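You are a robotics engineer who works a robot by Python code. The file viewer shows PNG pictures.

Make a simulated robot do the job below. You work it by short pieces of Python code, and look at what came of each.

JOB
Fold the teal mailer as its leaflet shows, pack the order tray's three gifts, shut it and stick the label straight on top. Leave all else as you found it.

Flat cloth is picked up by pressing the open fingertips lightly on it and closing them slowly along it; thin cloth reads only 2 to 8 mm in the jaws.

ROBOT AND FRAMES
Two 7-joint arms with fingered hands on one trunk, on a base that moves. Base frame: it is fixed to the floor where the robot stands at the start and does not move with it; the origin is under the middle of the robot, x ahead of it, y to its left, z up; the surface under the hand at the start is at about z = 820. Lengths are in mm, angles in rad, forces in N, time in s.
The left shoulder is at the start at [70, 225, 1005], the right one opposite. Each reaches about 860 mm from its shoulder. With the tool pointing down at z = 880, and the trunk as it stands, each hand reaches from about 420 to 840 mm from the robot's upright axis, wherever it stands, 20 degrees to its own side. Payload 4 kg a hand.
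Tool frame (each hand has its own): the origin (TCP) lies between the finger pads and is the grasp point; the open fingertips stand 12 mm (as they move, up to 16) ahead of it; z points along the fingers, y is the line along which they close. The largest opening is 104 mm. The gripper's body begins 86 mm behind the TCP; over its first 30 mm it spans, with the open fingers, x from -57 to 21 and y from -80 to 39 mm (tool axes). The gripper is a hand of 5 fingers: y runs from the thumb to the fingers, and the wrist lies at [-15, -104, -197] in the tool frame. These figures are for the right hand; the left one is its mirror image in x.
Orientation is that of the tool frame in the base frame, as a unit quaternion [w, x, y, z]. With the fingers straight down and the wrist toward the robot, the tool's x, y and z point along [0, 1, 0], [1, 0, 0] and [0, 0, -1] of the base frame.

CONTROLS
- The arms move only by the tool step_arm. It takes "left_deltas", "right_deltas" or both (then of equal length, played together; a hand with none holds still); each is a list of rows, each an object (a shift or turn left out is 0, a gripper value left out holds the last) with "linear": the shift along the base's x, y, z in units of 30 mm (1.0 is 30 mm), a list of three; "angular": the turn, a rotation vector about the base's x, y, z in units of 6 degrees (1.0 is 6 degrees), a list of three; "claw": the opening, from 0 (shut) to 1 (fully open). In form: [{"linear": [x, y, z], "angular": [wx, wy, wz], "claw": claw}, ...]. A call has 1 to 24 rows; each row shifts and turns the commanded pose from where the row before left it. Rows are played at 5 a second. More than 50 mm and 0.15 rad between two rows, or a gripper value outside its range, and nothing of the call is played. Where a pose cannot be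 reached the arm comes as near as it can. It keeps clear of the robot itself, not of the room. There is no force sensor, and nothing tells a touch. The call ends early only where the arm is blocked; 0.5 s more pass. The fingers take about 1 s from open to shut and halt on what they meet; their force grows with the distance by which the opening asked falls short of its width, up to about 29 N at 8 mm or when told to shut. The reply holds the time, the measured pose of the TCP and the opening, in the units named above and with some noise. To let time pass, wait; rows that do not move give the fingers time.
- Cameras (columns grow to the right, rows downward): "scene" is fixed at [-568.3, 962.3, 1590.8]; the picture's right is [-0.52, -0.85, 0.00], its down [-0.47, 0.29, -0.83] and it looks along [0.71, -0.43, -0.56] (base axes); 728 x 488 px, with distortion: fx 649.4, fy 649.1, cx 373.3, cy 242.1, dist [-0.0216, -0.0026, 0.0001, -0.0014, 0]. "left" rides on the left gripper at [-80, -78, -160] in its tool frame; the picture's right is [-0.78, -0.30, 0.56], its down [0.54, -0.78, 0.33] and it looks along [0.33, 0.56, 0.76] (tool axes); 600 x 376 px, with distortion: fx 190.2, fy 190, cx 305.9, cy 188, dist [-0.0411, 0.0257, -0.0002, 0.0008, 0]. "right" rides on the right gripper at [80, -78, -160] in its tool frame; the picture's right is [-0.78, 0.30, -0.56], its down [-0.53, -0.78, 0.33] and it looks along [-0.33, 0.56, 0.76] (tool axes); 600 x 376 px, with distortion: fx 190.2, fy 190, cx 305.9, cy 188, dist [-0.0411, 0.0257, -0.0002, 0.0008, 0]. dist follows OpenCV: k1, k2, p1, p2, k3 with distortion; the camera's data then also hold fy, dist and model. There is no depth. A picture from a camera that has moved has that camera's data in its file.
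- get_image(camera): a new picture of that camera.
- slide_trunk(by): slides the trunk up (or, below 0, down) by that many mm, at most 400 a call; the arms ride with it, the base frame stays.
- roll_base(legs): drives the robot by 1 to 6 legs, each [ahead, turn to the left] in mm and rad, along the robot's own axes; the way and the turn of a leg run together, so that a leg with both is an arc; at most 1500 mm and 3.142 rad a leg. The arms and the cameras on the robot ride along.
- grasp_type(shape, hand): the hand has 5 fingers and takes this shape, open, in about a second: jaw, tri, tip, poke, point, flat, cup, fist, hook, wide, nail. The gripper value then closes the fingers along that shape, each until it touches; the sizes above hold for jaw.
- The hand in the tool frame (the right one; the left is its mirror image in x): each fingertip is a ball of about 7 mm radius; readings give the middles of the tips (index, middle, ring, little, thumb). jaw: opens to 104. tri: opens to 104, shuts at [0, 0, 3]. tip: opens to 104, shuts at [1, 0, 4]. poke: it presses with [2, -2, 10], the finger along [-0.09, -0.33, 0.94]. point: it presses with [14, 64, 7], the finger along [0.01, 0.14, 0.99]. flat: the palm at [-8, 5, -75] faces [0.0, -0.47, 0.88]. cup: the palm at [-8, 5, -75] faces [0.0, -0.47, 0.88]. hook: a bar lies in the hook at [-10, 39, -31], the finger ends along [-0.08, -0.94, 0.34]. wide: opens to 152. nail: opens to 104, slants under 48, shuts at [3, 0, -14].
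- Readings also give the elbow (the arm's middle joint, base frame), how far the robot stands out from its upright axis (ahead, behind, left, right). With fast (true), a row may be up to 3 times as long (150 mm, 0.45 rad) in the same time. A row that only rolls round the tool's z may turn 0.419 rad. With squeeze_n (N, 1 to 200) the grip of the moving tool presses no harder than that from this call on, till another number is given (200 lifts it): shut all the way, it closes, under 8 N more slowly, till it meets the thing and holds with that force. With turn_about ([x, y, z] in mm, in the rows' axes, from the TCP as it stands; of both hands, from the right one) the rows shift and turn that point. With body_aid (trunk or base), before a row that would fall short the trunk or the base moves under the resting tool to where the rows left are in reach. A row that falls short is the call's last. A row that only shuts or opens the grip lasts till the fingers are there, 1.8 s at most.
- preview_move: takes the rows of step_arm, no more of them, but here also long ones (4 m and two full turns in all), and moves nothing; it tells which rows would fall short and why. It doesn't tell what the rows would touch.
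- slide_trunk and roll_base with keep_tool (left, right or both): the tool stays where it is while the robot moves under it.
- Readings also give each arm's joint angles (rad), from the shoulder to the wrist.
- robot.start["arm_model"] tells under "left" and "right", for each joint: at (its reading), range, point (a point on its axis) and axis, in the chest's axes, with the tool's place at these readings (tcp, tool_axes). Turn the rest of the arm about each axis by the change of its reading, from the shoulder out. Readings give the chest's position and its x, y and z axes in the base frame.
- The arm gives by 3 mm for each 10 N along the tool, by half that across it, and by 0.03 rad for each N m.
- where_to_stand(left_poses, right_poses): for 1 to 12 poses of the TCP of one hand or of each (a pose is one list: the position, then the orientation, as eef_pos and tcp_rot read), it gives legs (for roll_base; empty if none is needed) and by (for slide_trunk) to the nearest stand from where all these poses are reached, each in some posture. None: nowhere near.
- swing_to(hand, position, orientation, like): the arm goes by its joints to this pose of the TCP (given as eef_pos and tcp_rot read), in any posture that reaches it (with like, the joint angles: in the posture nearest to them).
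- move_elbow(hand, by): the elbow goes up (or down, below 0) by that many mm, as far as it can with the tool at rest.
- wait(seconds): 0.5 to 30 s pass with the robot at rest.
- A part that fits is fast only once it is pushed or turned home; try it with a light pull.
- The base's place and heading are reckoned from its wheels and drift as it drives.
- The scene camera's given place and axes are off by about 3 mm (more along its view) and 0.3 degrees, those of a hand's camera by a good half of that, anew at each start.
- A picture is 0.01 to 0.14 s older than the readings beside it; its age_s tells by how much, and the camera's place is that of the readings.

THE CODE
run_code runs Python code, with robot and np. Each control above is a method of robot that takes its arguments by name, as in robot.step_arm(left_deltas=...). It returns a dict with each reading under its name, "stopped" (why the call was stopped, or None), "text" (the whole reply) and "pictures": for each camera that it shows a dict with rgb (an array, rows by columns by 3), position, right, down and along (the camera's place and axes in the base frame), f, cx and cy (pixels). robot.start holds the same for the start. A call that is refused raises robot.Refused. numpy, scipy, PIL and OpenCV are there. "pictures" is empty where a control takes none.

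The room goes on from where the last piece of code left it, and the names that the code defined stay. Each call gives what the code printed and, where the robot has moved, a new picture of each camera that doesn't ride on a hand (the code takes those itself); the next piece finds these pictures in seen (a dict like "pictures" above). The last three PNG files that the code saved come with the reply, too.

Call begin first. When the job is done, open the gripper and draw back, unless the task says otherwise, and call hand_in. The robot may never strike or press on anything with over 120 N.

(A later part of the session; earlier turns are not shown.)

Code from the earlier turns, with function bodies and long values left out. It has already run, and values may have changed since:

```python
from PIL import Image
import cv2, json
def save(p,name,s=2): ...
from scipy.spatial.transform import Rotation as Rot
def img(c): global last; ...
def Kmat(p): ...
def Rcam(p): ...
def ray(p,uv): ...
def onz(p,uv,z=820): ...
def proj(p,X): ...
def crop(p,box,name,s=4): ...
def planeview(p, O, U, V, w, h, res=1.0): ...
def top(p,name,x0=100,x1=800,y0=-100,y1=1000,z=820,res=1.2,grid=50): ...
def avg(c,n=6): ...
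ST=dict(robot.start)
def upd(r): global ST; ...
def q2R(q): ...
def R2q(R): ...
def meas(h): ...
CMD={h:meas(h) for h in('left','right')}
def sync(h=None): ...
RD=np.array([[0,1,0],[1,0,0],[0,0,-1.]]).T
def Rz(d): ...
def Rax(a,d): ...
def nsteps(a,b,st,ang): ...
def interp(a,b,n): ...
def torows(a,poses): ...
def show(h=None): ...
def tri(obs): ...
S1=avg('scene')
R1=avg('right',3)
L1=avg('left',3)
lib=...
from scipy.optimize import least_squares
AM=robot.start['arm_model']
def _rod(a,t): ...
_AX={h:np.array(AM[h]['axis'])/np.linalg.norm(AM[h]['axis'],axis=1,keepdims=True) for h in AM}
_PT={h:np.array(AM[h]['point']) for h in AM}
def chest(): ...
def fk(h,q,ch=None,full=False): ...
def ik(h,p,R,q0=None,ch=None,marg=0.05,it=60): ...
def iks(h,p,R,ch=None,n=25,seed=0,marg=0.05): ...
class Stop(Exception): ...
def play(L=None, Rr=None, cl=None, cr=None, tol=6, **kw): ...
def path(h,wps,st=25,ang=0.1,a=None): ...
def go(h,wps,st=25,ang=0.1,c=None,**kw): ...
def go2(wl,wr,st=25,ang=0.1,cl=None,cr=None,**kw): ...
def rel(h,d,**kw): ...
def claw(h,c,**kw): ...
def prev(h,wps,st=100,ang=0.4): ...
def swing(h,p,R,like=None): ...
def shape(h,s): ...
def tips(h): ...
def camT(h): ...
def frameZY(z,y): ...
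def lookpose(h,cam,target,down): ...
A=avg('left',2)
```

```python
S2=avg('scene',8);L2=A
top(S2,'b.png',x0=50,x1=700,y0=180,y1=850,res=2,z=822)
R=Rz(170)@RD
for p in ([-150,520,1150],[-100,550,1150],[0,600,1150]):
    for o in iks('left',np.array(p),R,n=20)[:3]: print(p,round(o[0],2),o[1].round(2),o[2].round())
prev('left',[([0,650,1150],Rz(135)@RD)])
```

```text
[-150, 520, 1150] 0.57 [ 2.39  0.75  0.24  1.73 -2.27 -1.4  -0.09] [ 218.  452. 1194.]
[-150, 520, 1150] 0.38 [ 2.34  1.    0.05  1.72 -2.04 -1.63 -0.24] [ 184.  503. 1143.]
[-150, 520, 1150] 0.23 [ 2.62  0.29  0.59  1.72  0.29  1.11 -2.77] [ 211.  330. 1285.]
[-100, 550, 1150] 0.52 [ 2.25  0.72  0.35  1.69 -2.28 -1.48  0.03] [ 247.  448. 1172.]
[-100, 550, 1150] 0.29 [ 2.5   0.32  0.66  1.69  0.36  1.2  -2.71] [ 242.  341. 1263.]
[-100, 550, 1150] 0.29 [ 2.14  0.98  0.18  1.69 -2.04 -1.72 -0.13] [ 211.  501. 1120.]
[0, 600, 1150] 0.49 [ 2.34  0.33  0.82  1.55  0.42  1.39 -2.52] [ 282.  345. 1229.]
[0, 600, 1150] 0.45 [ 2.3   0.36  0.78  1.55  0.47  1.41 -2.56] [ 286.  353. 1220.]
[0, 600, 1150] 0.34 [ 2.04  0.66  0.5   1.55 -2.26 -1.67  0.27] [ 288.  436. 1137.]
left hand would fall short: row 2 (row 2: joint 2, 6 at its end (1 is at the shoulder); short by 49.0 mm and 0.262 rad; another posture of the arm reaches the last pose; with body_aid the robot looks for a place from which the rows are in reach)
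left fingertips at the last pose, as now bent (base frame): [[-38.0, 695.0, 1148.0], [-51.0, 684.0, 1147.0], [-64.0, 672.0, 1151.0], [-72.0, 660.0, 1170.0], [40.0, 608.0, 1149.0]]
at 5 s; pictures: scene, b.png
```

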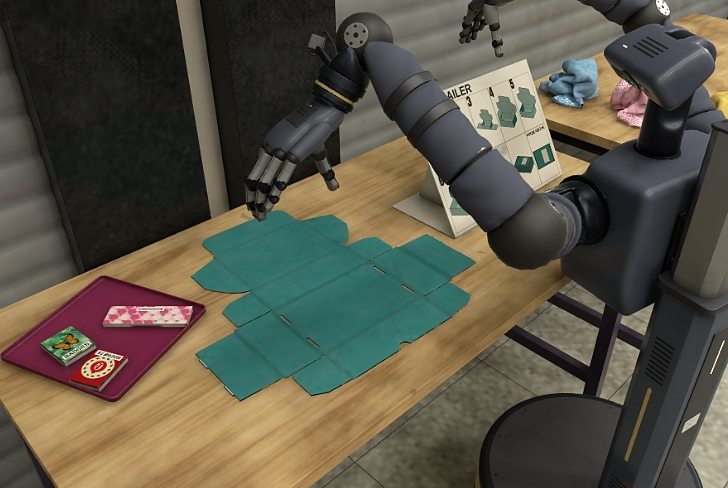

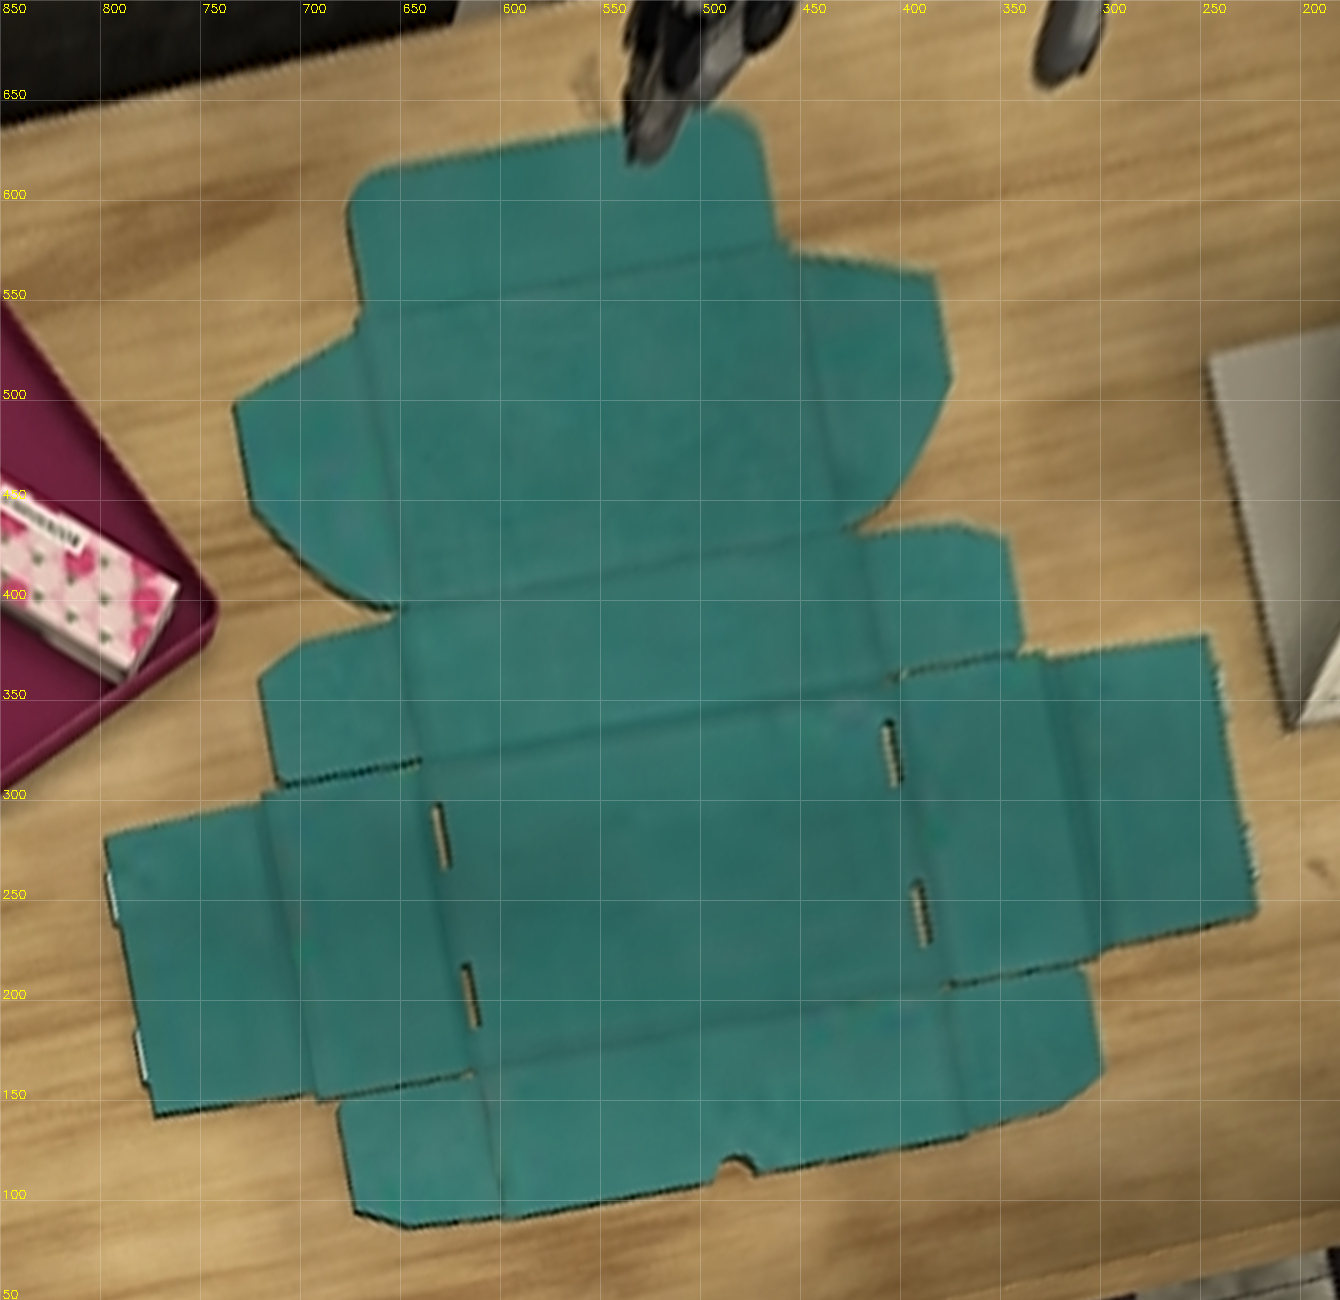

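```python
swing('left',[-100,600,1150],Rz(160)@RD,like=[2.25,0.72,0.35,1.69,-2.28,-1.48,0.03]);show('left')
A=avg('left',2);save(A,'left.png');top(A,'b.png',x0=-1800,x1=600,y0=-1000,y1=1800,z=0,res=0.4,grid=200)
```

```text
Traceback (most recent call last):
  File "code8", line 2, in <module>
    swing('left',[-100,600,1150],Rz(160)@RD,like=[2.25,0.72,0.35,1.69,-2.28,-1.48,0.03]);show('left')
    ~~~~~^^^^^^^^^^^^^^^^^^^^^^^^^^^^^^^^^^^^^^^^^^^^^^^^^^^^^^^^^^^^^^^^^^^^^^^^^^^^^^^
Refused: it found no way there; nothing moved
at 5 s; pictures: scene
```

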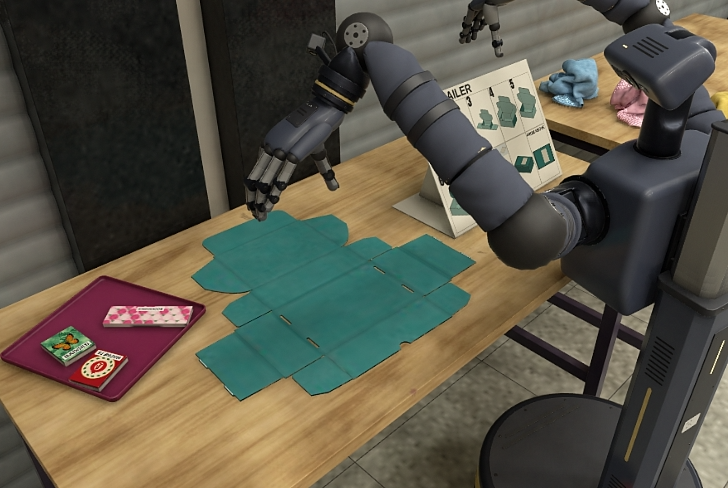

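```python
q0=np.array(ST['left_joint angles']);rg=np.array(AM['left']['range'])
pos,C=camT('left')
def f(q):
    p,R=fk('left',q);cam=p+R@pos;al=R@C[2]
    d=np.array([-700,300,0])-cam;d/=np.linalg.norm(d)
    return np.r_[(al-d)*3,(q-q0)*np.array([.5,.5,.5,.5,.2,.2,.2]),max(0,1100-p[2])/50]
s=least_squares(f,q0,bounds=(rg[:,0]+.1,rg[:,1]-.1));print(s.x.round(2),f(s.x).round(2))
P=[fk('left',q0+(s.x-q0)*t) for t in np.linspace(0,1,17)[1:]]
print([p[0].round() for p in P])
print(robot.preview_move(left_deltas=torows(CMD['left'],P))['text'])
```

```text
[ 0.43  2.47 -0.93  1.02  1.92 -1.91  1.6 ] [-0.    0.18 -0.06 -0.24  0.04 -0.28 -0.3   0.08 -0.01  0.12  0.07]
[array([ 147.,  656., 1140.]), array([ 144.,  662., 1132.]), array([ 140.,  668., 1125.]), array([ 136.,  674., 1118.]), array([ 131.,  679., 1111.]), array([ 126.,  685., 1106.]), array([ 120.,  690., 1101.]), array([ 113.,  695., 1097.]), array([ 106.,  700., 1094.]), array([  99.,  705., 1091.]), array([  91.,  710., 1090.]), array([  82.,  715., 1089.]), array([  74.,  719., 1089.]), array([  65.,  723., 1091.]), array([  56.,  727., 1093.]), array([  47.,  731., 1096.])]
every row is in reach
left fingertips at the last pose, as now bent (base frame): [[-7.0, 753.0, 1083.0], [-13.0, 737.0, 1084.0], [-20.0, 722.0, 1089.0], [-25.0, 710.0, 1110.0], [101.0, 712.0, 1106.0]]
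at 5 s; pictures: scene
```

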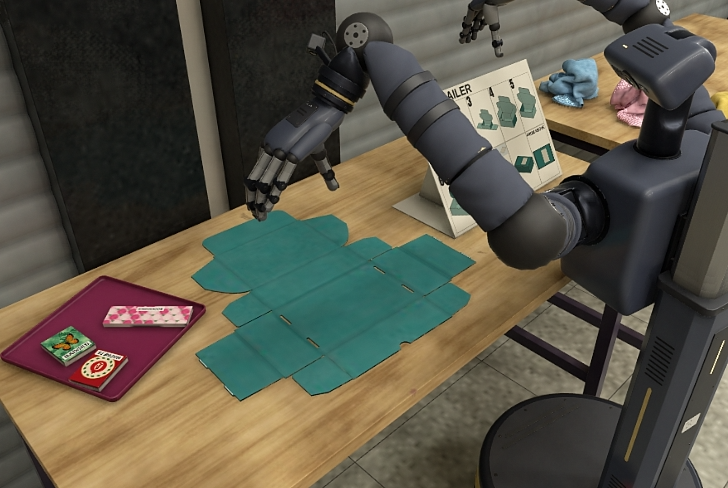

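```python
back=CMD['left']
play(L=P);show('left')
A=avg('left',2);save(A,'left.png');top(A,'b.png',x0=-1800,x1=600,y0=-1000,y1=1800,z=0,res=0.4,grid=200)
play(L=P[::-1][1:]+[back])
```

```text
left pos [  45.4  730.4 1096.4] err [-1.2 -0.2 -0.1] rerr [ 0.1 -0.   0. ] grip 103.8 elbow [-38.3, 457.8, 1212.1] q [0.539, 2.403, -0.806, 1.03, 1.738, -2.012, 1.627]
at 13 s; pictures: scene, left.png, b.png
```

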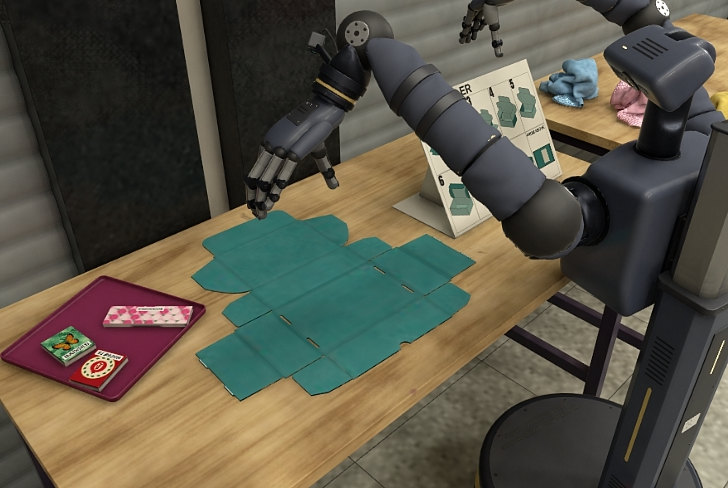

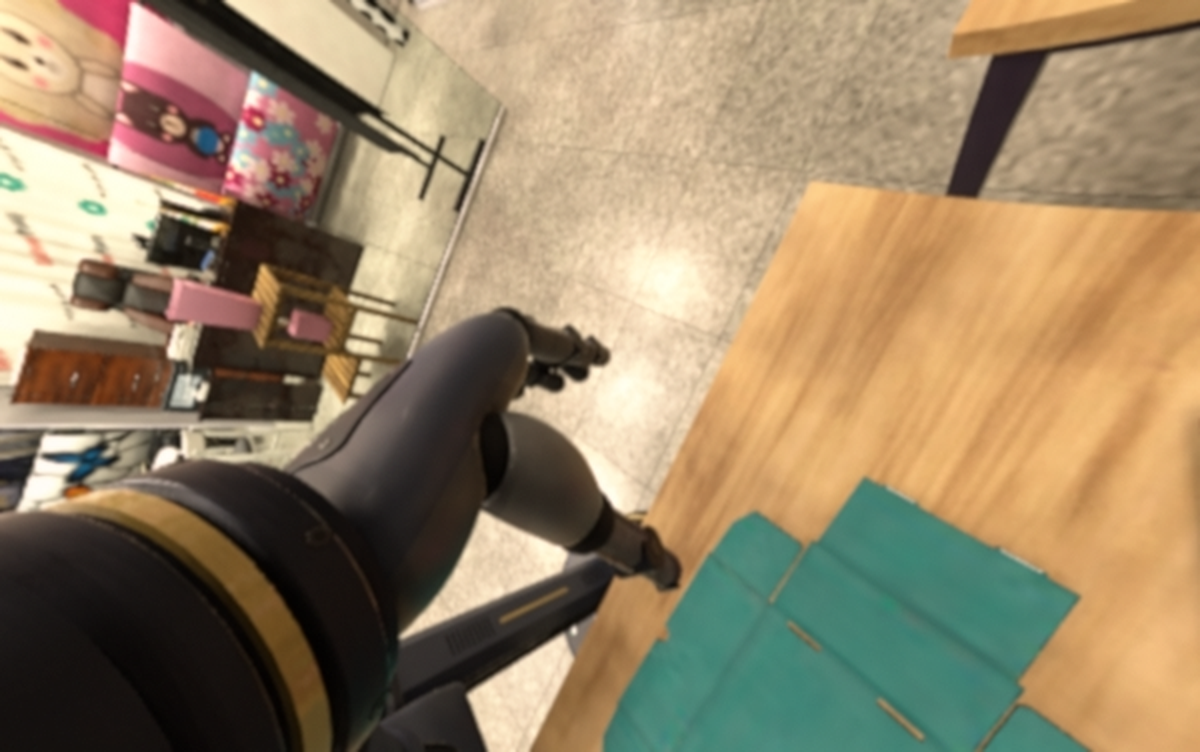

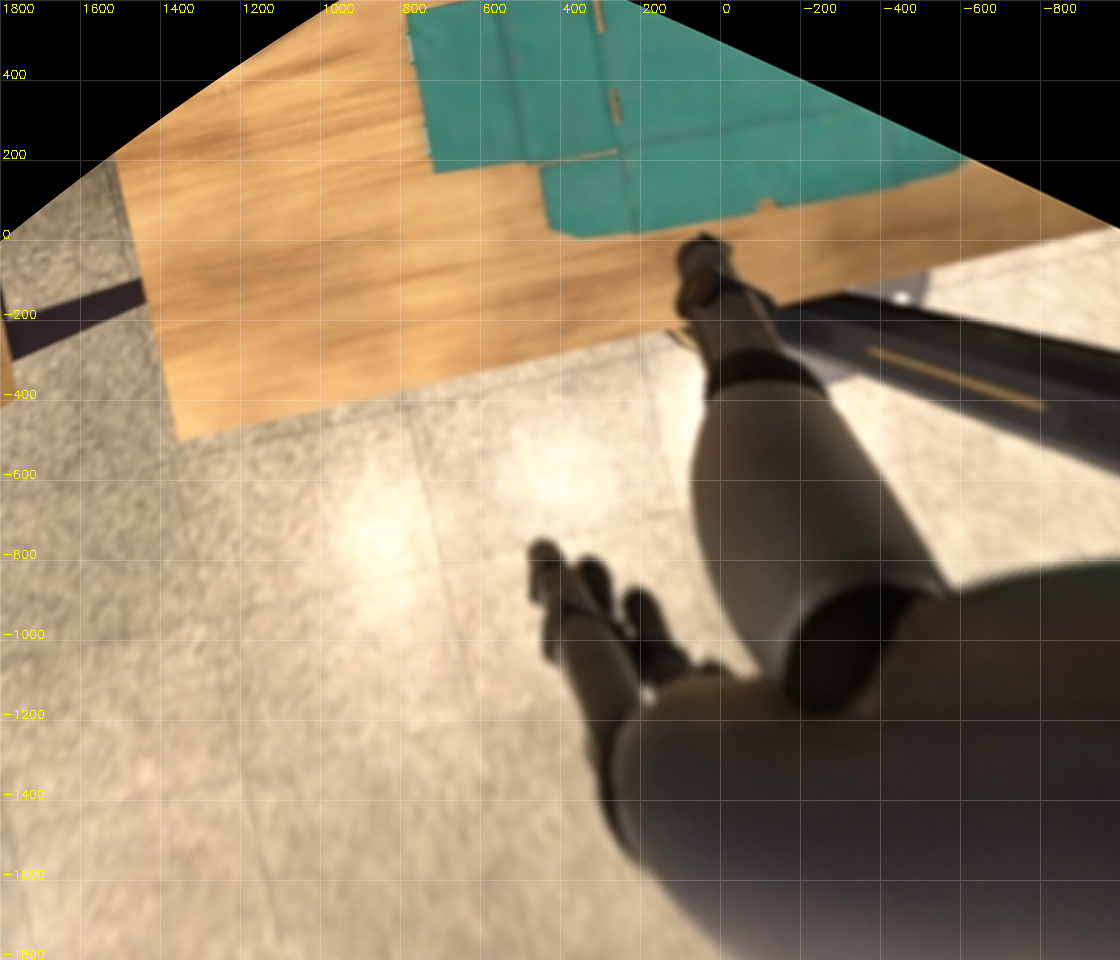

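```python
go('left',[([420,430,1150],RD)],st=40,ang=0.14);show('left')
r=upd(robot.roll_base(legs=[[-280,0]]));print(r['text']);sync()
LB=np.array([329.5,209,826]);LU=np.array([0.2206,-0.975,0]);LV=np.array([0.484,0.11,0.868]);LN=np.cross(LU,LV);print(LN)
for u in (80,210,340):
    tgt=LB+LU*u+LV*150;cam=tgt+LN*250
    for roll in (-40,0,40):
        p,R=lookpose('right',cam,tgt,Rax(LN,roll)@-LV)
        o=iks('right',p,R,n=10)
        print(u,roll,p.round(),R[:,2].round(2),R[:,1].round(2),[(round(x[0],2),x[1].round(1).tolist()) for x in o[:1]], ik('right',p,R)[1])
```

```text
left pos [ 420.1  427.7 1148.6] err [ 0.1 -2.3 -1.4] rerr [-0.   0.3 -0.2] grip 103.8 elbow [53.0, 494.5, 1194.6] q [0.195, 2.162, 0.365, 1.593, 2.103, -1.422, 0.22]
time_s: 17.2
left_eef_pos: [145.1, 428.0, 1150.6]
left_tcp_rot: [0.003, 0.708, 0.706, 0.0]
left_grip_width: 103.8
left_shape: jaw
left_fingertips: [[-6.0, 57.7, 2.5], [11.6, 58.9, 4.7], [27.9, 59.8, -0.4], [43.0, 56.9, -19.6], [-0.1, -59.0, 1.9]]
left_joint angles: [0.204, 2.157, 0.361, 1.599, 2.098, -1.419, 0.225]
left_elbow: [-221.7, 495.5, 1190.4]
right_eef_pos: [234.0, 25.5, 1165.2]
right_tcp_rot: [0.003, 0.708, 0.706, 0.002]
right_grip_width: 103.7
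right_shape: jaw
right_fingertips: [[6.1, 57.7, 3.1], [-11.3, 59.4, 3.3], [-28.5, 58.7, 0.5], [-42.9, 57.0, -19.4], [1.0, -59.4, 2.4]]
right_joint angles: [2.292, 0.14, -1.419, 1.243, -1.553, 1.749, -2.032]
right_elbow: [40.7, -252.3, 1222.1]
trunk travel left (down, up): [-499.0, 441.0]
robot x, y, heading: [-273.1, 1.6, -0.002]
stands out: [582.0, 270.0, 570.0, 322.0]
chest position: [-275.5, -0.1, 1005.0]
chest axes: [[1.0, -0.0028, 0.0033], [0.0028, 1.0, -0.0002], [-0.0033, 0.0002, 1.0]]
[-0.8463    -0.1914808  0.496166 ]
80 -40 [353. 159. 964.] [ 0.55  0.78 -0.29] [ 0.83 -0.56  0.08] [(0.11, [2.0, 0.0, -2.0, 1.7, -2.8, 1.1, 0.2])] 0.0025126463074014657
80 0 [353. 136. 954.] [ 0.36  0.65 -0.67] [ 0.91 -0.1   0.4 ] [(0.07, [0.8, -0.3, -0.4, 1.7, 0.0, -1.2, 0.8])] 0.0002415118887009713
80 40 [361. 114. 959.] [ 0.3   0.29 -0.91] [0.79 0.46 0.41] [(0.63, [2.0, 0.2, -1.8, 1.5, -2.1, 0.7, -2.0])] 0.0007317306011981171
210 -40 [382.  32. 964.] [ 0.55  0.78 -0.29] [ 0.83 -0.56  0.08] [(0.1, [0.6, -0.3, -0.3, 1.8, -0.1, -1.1, 1.3])] 43.60284275200861
210 0 [381.   9. 954.] [ 0.36  0.65 -0.67] [ 0.91 -0.1   0.4 ] [(0.75, [1.6, 0.6, -1.6, 1.8, 0.6, -0.7, 1.9])] 0.00023768030471300343
210 40 [390. -13. 959.] [ 0.3   0.29 -0.91] [0.79 0.46 0.41] [(0.11, [1.1, 0.2, -0.5, 1.6, -2.4, 1.3, -2.9])] 0.005261763787104266
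340 -40 [410. -95. 964.] [ 0.55  0.78 -0.29] [ 0.83 -0.56  0.08] [(0.15, [0.7, -0.3, 0.1, 1.8, 0.2, -1.2, 1.0])] 0.02346695054143173
340 0 [ 410. -117.  954.] [ 0.36  0.65 -0.67] [ 0.91 -0.1   0.4 ] [(0.82, [1.1, 0.7, -0.7, 1.7, 0.9, -0.9, 1.0])] 0.001002745070511658
340 40 [ 418. -140.  959.] [ 0.3   0.29 -0.91] [0.79 0.46 0.41] [(0.88, [1.2, 0.6, -0.7, 1.5, 1.1, -1.1, 0.1])] 0.0014144259490197623
at 17 s; pictures: scene
```

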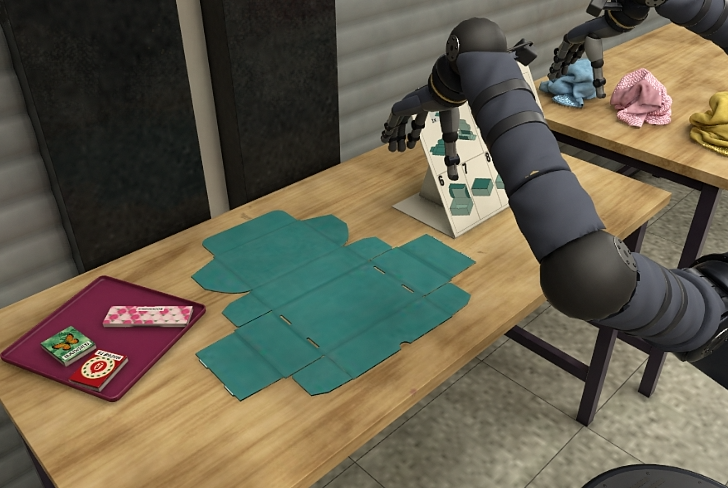

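```python
claw('right',0);print(ST['right_fingertips'])
def handpts(h):
    s=1 if h=='right' else -1
    T=np.array(ST[h+'_fingertips'])
    B=np.array([[x*s,y,z] for x in(-57,21) for y in(-80,45) for z in(-116,-50)]+[[-15*s,-104,-197],[80*s,-78,-160]])
    return np.r_[T,B]
RP=[]
for (u,v) in ((70,205),(170,205),(270,205),(350,205),(350,85),(270,85),(170,85),(70,85)):
    tgt=LB+LU*u+LV*v;cam=tgt+LN*205
    dn=Rax(LN,25)@-LV; rt=np.cross(dn,-LN)
    p,R=lookpose('right',cam,tgt+rt*205*np.tan(np.radians(30)),dn)
    H=handpts('right')@R.T+p
    q,e=ik('right',p,R)
    print(u,v,p.round(),R[:,2].round(2),'clear',((H-LB)@LN).min().round(),H[:,2].min().round(),q.round(1),round(e,1))
    RP.append((p,R))
prev('right',RP)
```

```text
[[5.3, 3.8, 4.8], [-10.9, 1.2, 3.9], [-27.0, 4.9, 0.0], [-42.6, 6.2, -11.7], [-0.5, -5.2, 3.7]]
70 205 [ 438.   60. 1029.] [ 0.64  0.09 -0.76] clear 31.0 1012.0 [ 2.   0.2 -1.8  1.4 -2.5  1.1 -1.5] 0.0
170 205 [ 460.  -37. 1029.] [ 0.64  0.09 -0.76] clear 31.0 1012.0 [ 1.9  0.4 -1.7  1.5 -2.6  1.  -1.7] 0.0
270 205 [ 482. -135. 1029.] [ 0.64  0.09 -0.76] clear 31.0 1012.0 [ 1.8  0.6 -1.7  1.5 -2.5  0.9 -1.8] 0.0
350 205 [ 500. -213. 1029.] [ 0.64  0.09 -0.76] clear 31.0 1012.0 [ 1.8  0.7 -1.6  1.4 -2.5  0.7 -2. ] 0.0
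350 85 [ 442. -226.  924.] [ 0.64  0.09 -0.76] clear 31.0 908.0 [ 1.6  0.9 -1.6  1.7 -2.8  0.8 -1.7] 0.0
270 85 [ 424. -148.  924.] [ 0.64  0.09 -0.76] clear 31.0 908.0 [ 1.9  0.7 -1.9  1.8 -2.8  0.9 -1.4] 6.1
170 85 [402. -50. 924.] [ 0.64  0.09 -0.76] clear 31.0 908.0 [ 1.9  0.5 -1.9  1.8 -2.8  1.1 -1.3] 0.0
70 85 [380.  47. 924.] [ 0.64  0.09 -0.76] clear 31.0 908.0 [ 1.9  0.2 -1.9  1.7 -2.7  1.3 -1.3] 0.0
every row is in reach
right fingertips at the last pose, as now bent (base frame): [[389.0, 55.0, 922.0], [389.0, 38.0, 920.0], [389.0, 21.0, 923.0], [384.0, 4.0, 933.0], [382.0, 49.0, 917.0]]
at 21 s; pictures: scene
```

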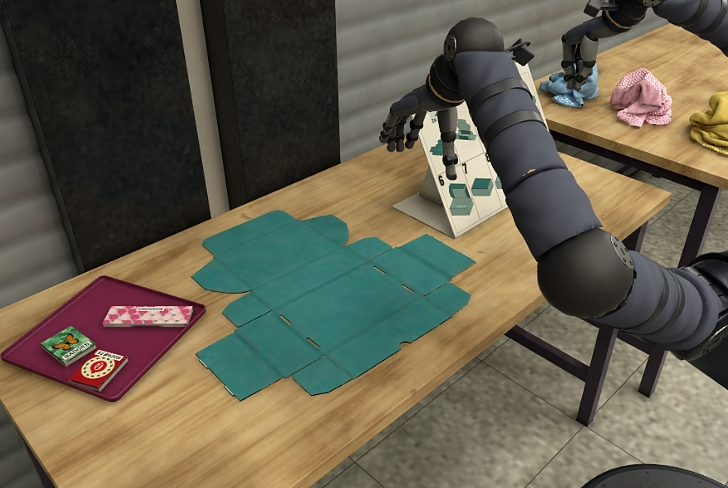

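```python
go('right',[(RP[0][0]+LN*80,RP[0][1])],st=35,ang=0.13)
LP=[]
for w in RP:
    go('right',[w],st=30);LP.append(avg('right',4))
go('right',[RP[-1][0]+LN*120],st=30)
rows=[]
for idx,v0 in (((0,1,2,3),285),((7,6,5,4),150)):
    rows.append(np.hstack([planeview(LP[i],LB+LU*u+LV*v0,LU,-LV,130,150,3.2) for i,u in zip(idx,(0,100,200,290))]))
Image.fromarray(np.vstack(rows)).save('a.png');save(LP[1],'right.png')
```

```text
ERR {'right': np.float64(6.997295099250831)}
left pos [ 149.2  427.5 1149.4] err [ 4.1 -0.5 -1.2] rerr [0.1 0.1 0.1] grip 103.8 elbow [-217.6, 495.7, 1190.9] q [0.202, 2.157, 0.361, 1.599, 2.098, -1.419, 0.225]
right pos [ 445.2   60.5 1027.5] err [ 6.9  0.1 -1.1] rerr [0.1 0.3 0.2] grip 0.0 elbow [102.7, -254.4, 1125.1] q [1.951, 0.145, -1.773, 1.384, -2.519, 1.094, -1.552]
Traceback (most recent call last):
  File "code13", line 5, in <module>
    go('right',[w],st=30);LP.append(avg('right',4))
    ~~^^^^^^^^^^^^^^^^^^^
Stop
at 24 s; pictures: scene
```

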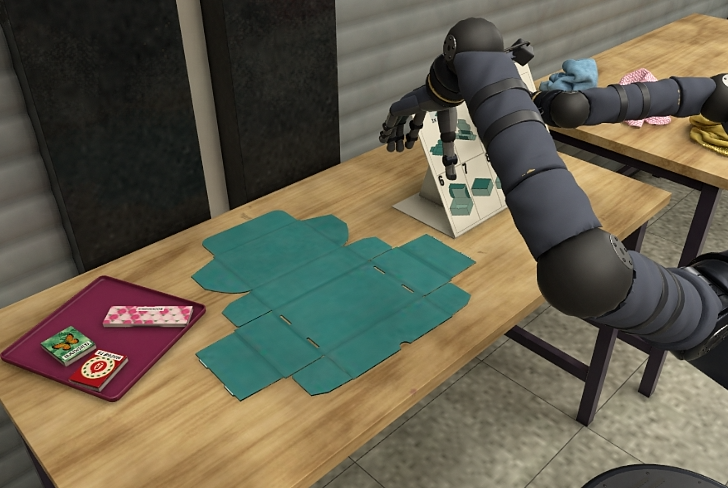

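```python
upd(robot.wait(seconds=0.5));sync()
LP=[]
for w in RP:
    go('right',[w],st=30,tol=9);LP.append(avg('right',4));show('right')
go('right',[RP[-1][0]+LN*120],st=30)
rows=[]
for idx,v0 in (((0,1,2,3),285),((7,6,5,4),150)):
    rows.append(np.hstack([planeview(LP[i],LB+LU*u+LV*v0,LU,-LV,130,150,3.2) for i,u in zip(idx,(0,100,200,290))]))
Image.fromarray(np.vstack(rows)).save('a.png');save(LP[1],'right.png')
```

```text
right pos [ 436.2   61.7 1028.1] err [-2.1  1.3 -0.5] rerr [-0.  -0.3 -0.2] grip 0.0 elbow [104.8, -254.7, 1124.1] q [1.958, 0.148, -1.775, 1.412, -2.529, 1.124, -1.532]
right pos [ 457.3  -34.6 1028. ] err [-3.   2.5 -0.6] rerr [-0.  -0.3 -0.2] grip 0.0 elbow [88.3, -333.4, 1117.9] q [1.96, 0.387, -1.798, 1.518, -2.548, 1.0, -1.59]
right pos [ 478.4 -133.5 1026.3] err [-4.   1.1 -2.3] rerr [-0.2 -0.2 -0.5] grip 0.0 elbow [60.7, -396.1, 1107.5] q [1.953, 0.597, -1.819, 1.525, -2.532, 0.826, -1.702]
right pos [ 498.  -209.9 1027.4] err [-2.1  2.7 -1.2] rerr [-0.1 -0.1 -0.4] grip 0.0 elbow [40.7, -427.4, 1101.0] q [1.969, 0.71, -1.871, 1.447, -2.459, 0.648, -1.82]
right pos [ 440.9 -222.2  923.1] err [-1.1  3.6 -1.3] rerr [ 0.1 -0.2 -0.2] grip 0.0 elbow [14.6, -472.6, 1040.0] q [1.759, 0.899, -1.819, 1.761, -2.848, 0.754, -1.567]
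right pos [ 421.2 -143.   924.5] err [-3.1  4.8  0.1] rerr [-0.1 -0.1 -0.4] grip 0.0 elbow [49.4, -438.8, 1049.5] q [1.758, 0.747, -1.805, 1.836, -2.861, 0.97, -1.492]
right pos [399.  -49.  922.7] err [-3.3  1.3 -1.7] rerr [-0.1 -0.1 -0.5] grip 0.0 elbow [90.4, -373.3, 1052.3] q [1.756, 0.51, -1.787, 1.831, -2.84, 1.189, -1.421]
right pos [376.6  48.2 922.7] err [-3.6  1.  -1.7] rerr [-0.1 -0.1 -0.5] grip 0.0 elbow [119.3, -288.4, 1054.2] q [1.738, 0.244, -1.752, 1.737, -2.808, 1.356, -1.384]
at 35 s; pictures: scene, a.png, right.png
```

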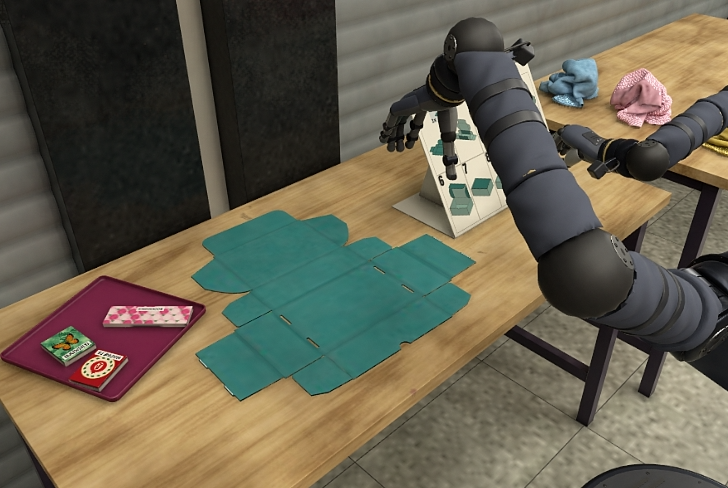

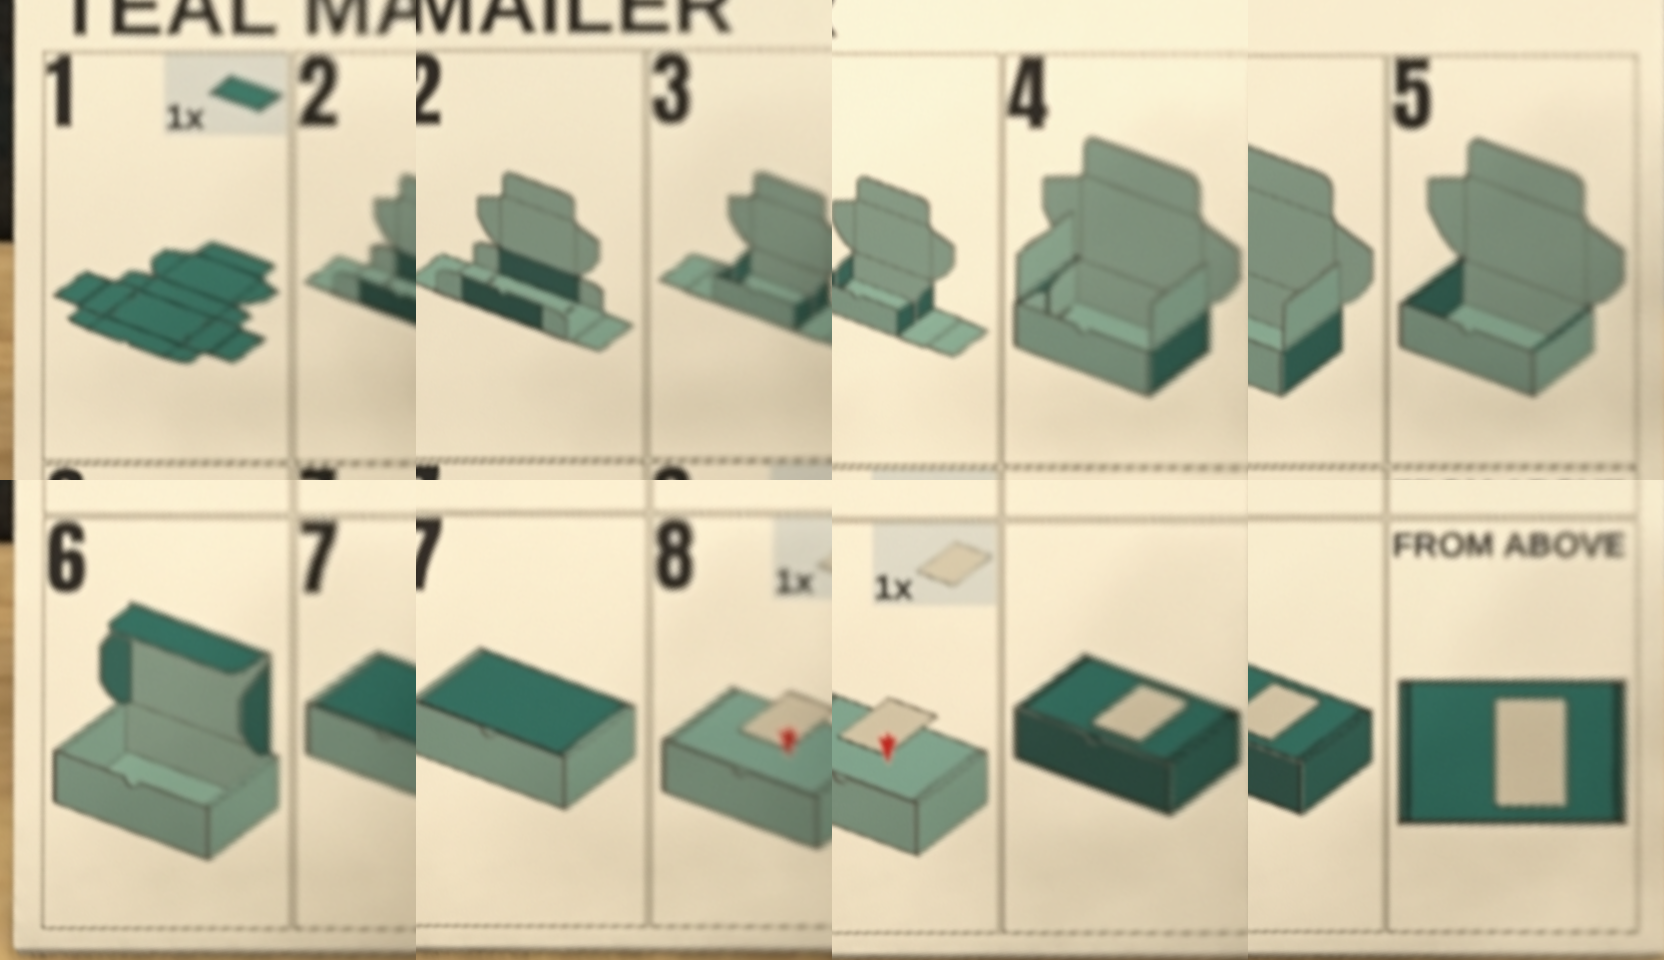

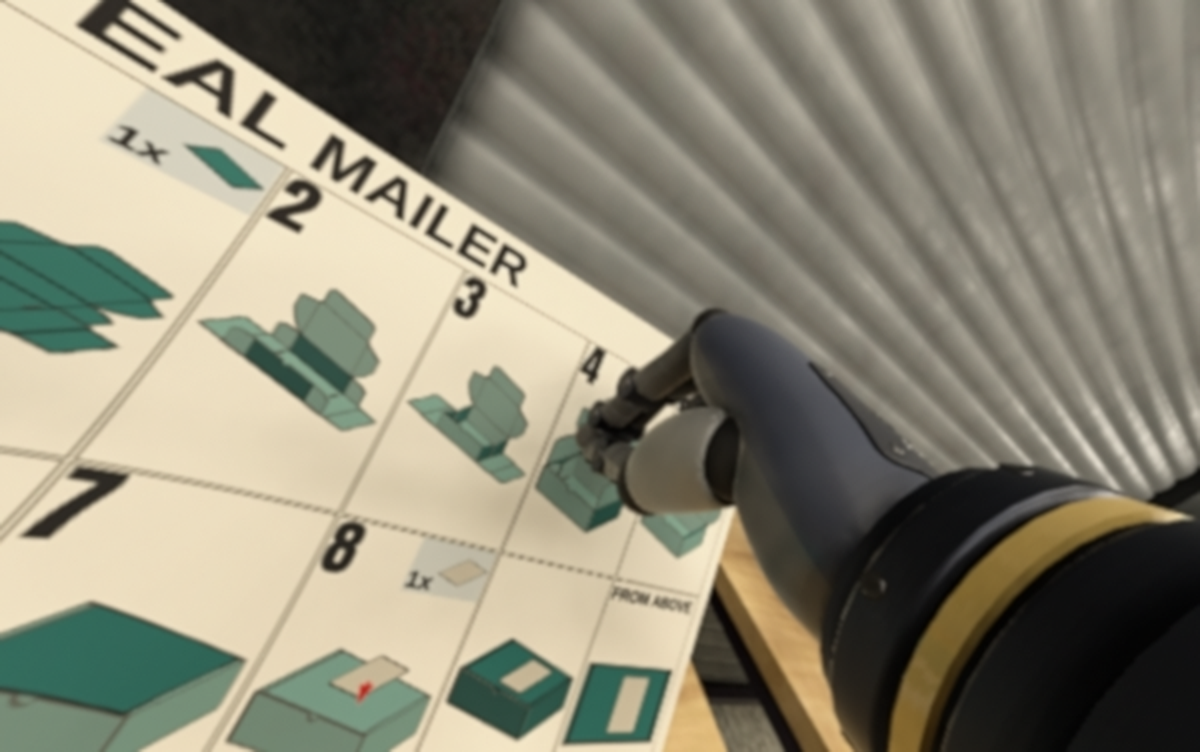

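```python
go('right',[([250,-100,1100],None),([200,-220,1160],RD)],st=35,ang=0.13,tol=9)
go('left',[([200,250,1160],RD)],st=35,tol=9);show()
r=upd(robot.slide_trunk(by=100));print(r['chest position'])
r=upd(robot.roll_base(legs=[[0,1.52],[420,0],[0,-1.52+0.171]]));print(r['stopped'],r['robot x, y, heading'])
r=upd(robot.wait(seconds=1.5));print(r['text']);sync()
save(avg('left',2),'left.png');save(avg('right',2),'right.png')
```

```text
left pos [ 199.4  249.2 1159.1] err [-0.6 -0.8 -0.9] rerr [-0.  -0.  -0.1] grip 103.8 elbow [-148.7, 429.0, 1254.2] q [-0.157, 2.423, 0.77, 1.653, 2.117, -1.328, 0.637]
right pos [ 196.7 -217.8 1157.7] err [-3.3  2.2 -2.3] rerr [-0.1 -0.1  0.1] grip 0.0 elbow [-23.9, -450.8, 1166.7] q [2.285, 0.808, -1.351, 1.672, -1.492, 1.833, -2.267]
[-271.8, -0.8, 1101.8]
None [-254.8, 423.0, 0.187]
time_s: 53.5
left_eef_pos: [160.4, 753.0, 1259.9]
left_tcp_rot: [0.0, 0.637, 0.771, 0.0]
left_grip_width: 103.8
left_shape: jaw
left_fingertips: [[-6.0, 57.7, 2.5], [11.6, 58.9, 4.7], [27.9, 59.8, -0.4], [43.0, 56.9, -19.6], [-0.1, -59.0, 1.9]]
left_joint angles: [-0.166, 2.421, 0.784, 1.644, 2.112, -1.34, 0.637]
left_elbow: [-208.2, 868.7, 1351.6]
right_eef_pos: [245.3, 293.0, 1257.8]
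right_tcp_rot: [0.0, 0.64, 0.769, -0.001]
right_grip_width: 0.0
right_shape: jaw
right_fingertips: [[6.8, 3.7, 4.1], [-8.3, 1.8, 3.5], [-27.0, 4.9, 0.0], [-42.6, 6.2, -11.7], [-0.3, 0.6, 0.3]]
right_joint angles: [2.295, 0.803, -1.358, 1.662, -1.491, 1.836, -2.264]
right_elbow: [74.5, 23.7, 1267.1]
trunk travel left (down, up): [-596.0, 344.0]
robot x, y, heading: [-254.8, 423.0, 0.189]
stands out: [547.0, 270.0, 514.0, 522.0]
chest position: [-256.5, 420.6, 1102.3]
chest axes: [[0.9827, 0.1853, -0.0001], [-0.1853, 0.9827, 0.0], [0.0001, 0.0, 1.0]]
at 54 s; pictures: scene, left.png, right.png
```

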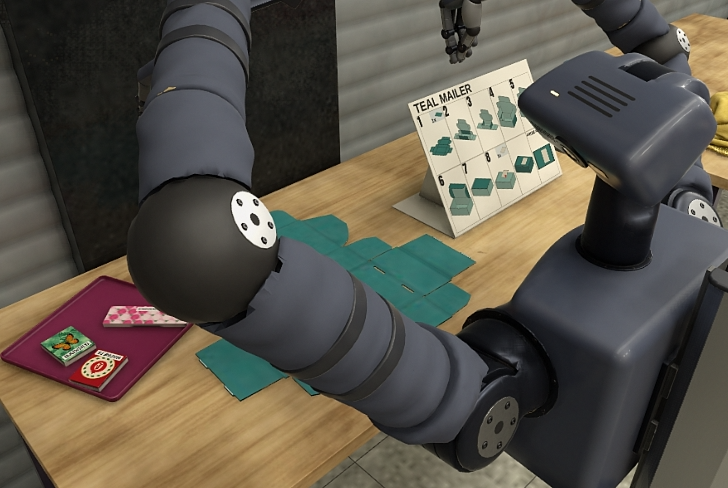

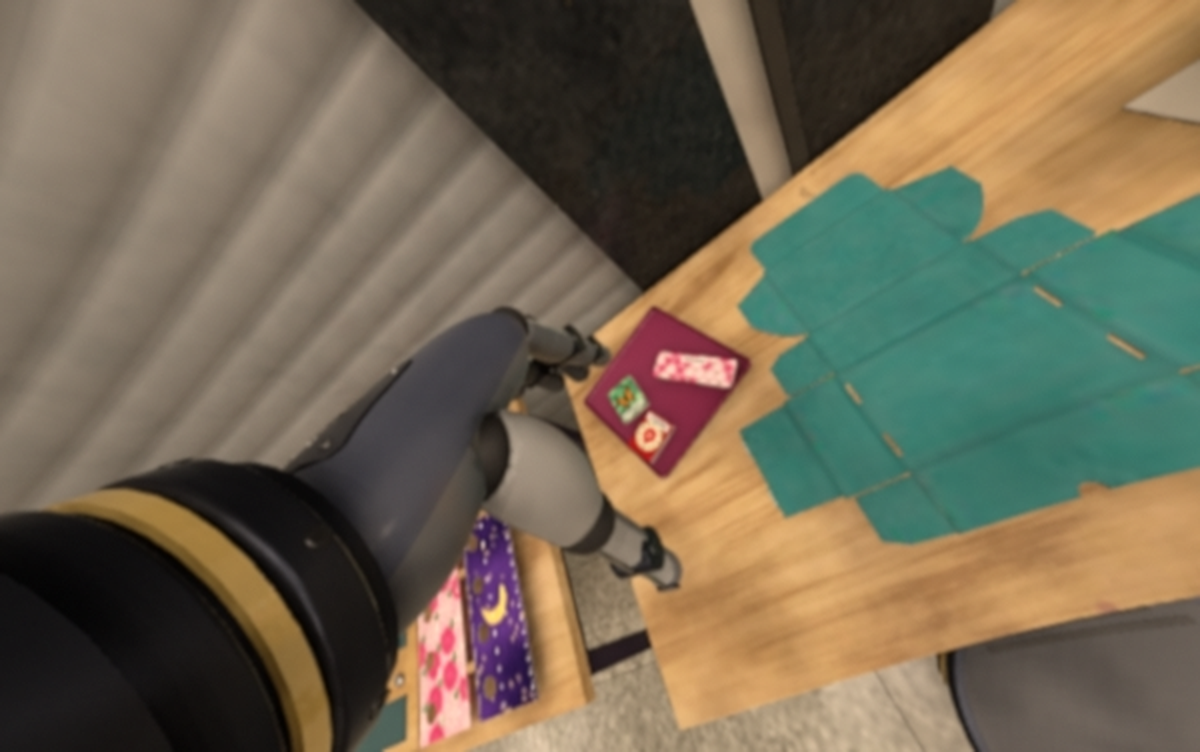

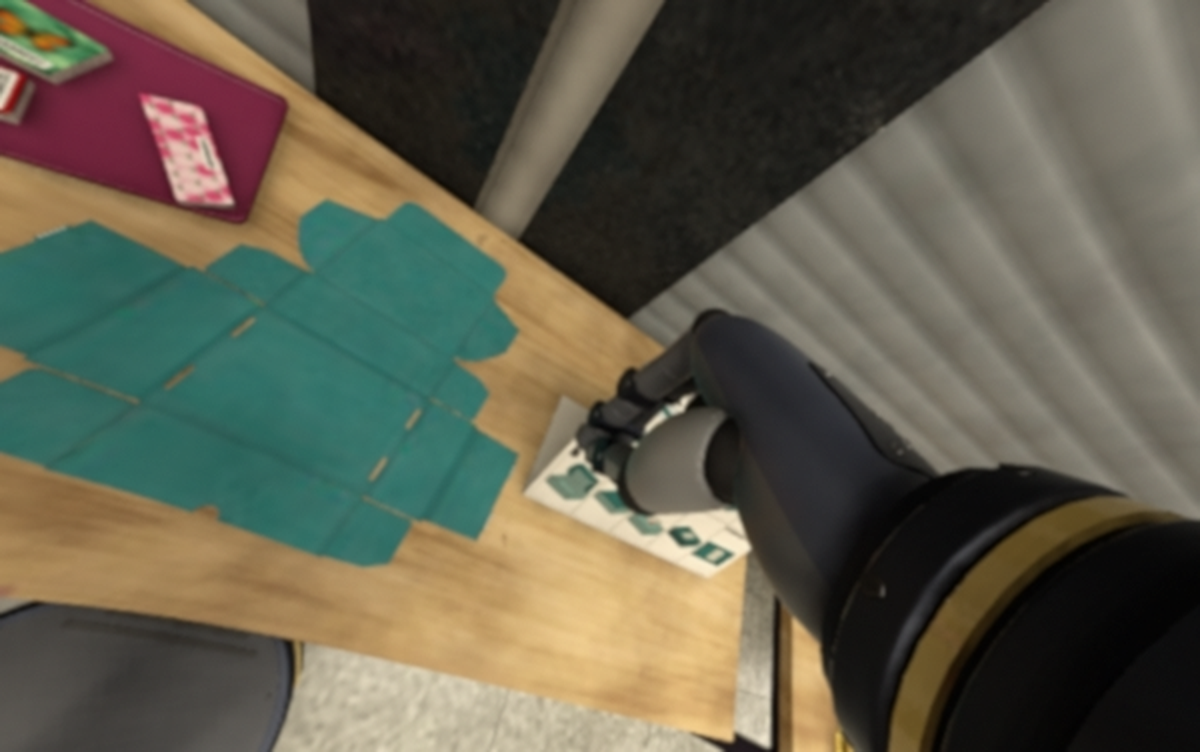

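```python
TH=9.7
MO=np.array([262,508,0.]);MR=Rz(TH)
def W(a,b,z): return MO+MR@np.array([a,b,z],float)
def Wd(a,b,z): return MR@np.array([a,b,z],float)
def Mm(p): return (np.array(p,float)-MO)@MR
def mtop(p,name=None,a0=-200,a1=400,b0=-330,b1=330,z=822,res=2,grid=50,lines=None):
    im=planeview(p,W(a1,b1,z),Wd(0,-1,0),Wd(-1,0,0),b1-b0,a1-a0,res).copy()
    if grid:
        ov=im.copy()
        for x in range(int(np.ceil(a0/grid)*grid),int(a1)+1,grid):
            v=int((a1-x)*res); cv2.line(ov,(0,v),(im.shape[1],v),(255,255,255),1)
        for y in range(int(np.ceil(b0/grid)*grid),int(b1)+1,grid):
            u=int((b1-y)*res); cv2.line(ov,(u,0),(u,im.shape[0]),(255,255,255),1)
        im=cv2.addWeighted(im,0.8,ov,0.2,0)
        for x in range(int(np.ceil(a0/grid)*grid),int(a1)+1,grid): cv2.putText(im,str(x),(2,int((a1-x)*res)-2),0,0.4,(255,255,0),1)
        for y in range(int(np.ceil(b0/grid)*grid),int(b1)+1,grid): cv2.putText(im,str(y),(int((b1-y)*res)+2,12),0,0.4,(255,255,0),1)
    if name: Image.fromarray(im).save(name)
    return im
RD0=MR@RD
V=[]
go2([(W(-20,260,1000),RD0)],[(W(-20,-230,1050),RD0)],st=35,tol=9,cl=0);show()
V.append((avg('left',3),avg('right',3)))
mtop(V[0][0],'a.png');mtop(V[0][1],'b.png')
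```

```text
left pos [ 197.8  762.9 1000.4] err [-0.7  2.   0.4] rerr [0.1 0.2 0.1] grip 24.6 elbow [-159.6, 907.7, 1303.5] q [-0.445, 2.32, 0.487, 2.105, 1.513, -0.792, 1.11]
right pos [ 281.   278.  1049.2] err [-0.   0.1 -0.8] rerr [-0.2 -0.   0.3] grip 0.0 elbow [68.8, -30.8, 1165.6] q [1.93, 1.066, -1.501, 2.079, -1.784, 1.489, -2.115]
at 57 s; pictures: scene, a.png, b.png
```

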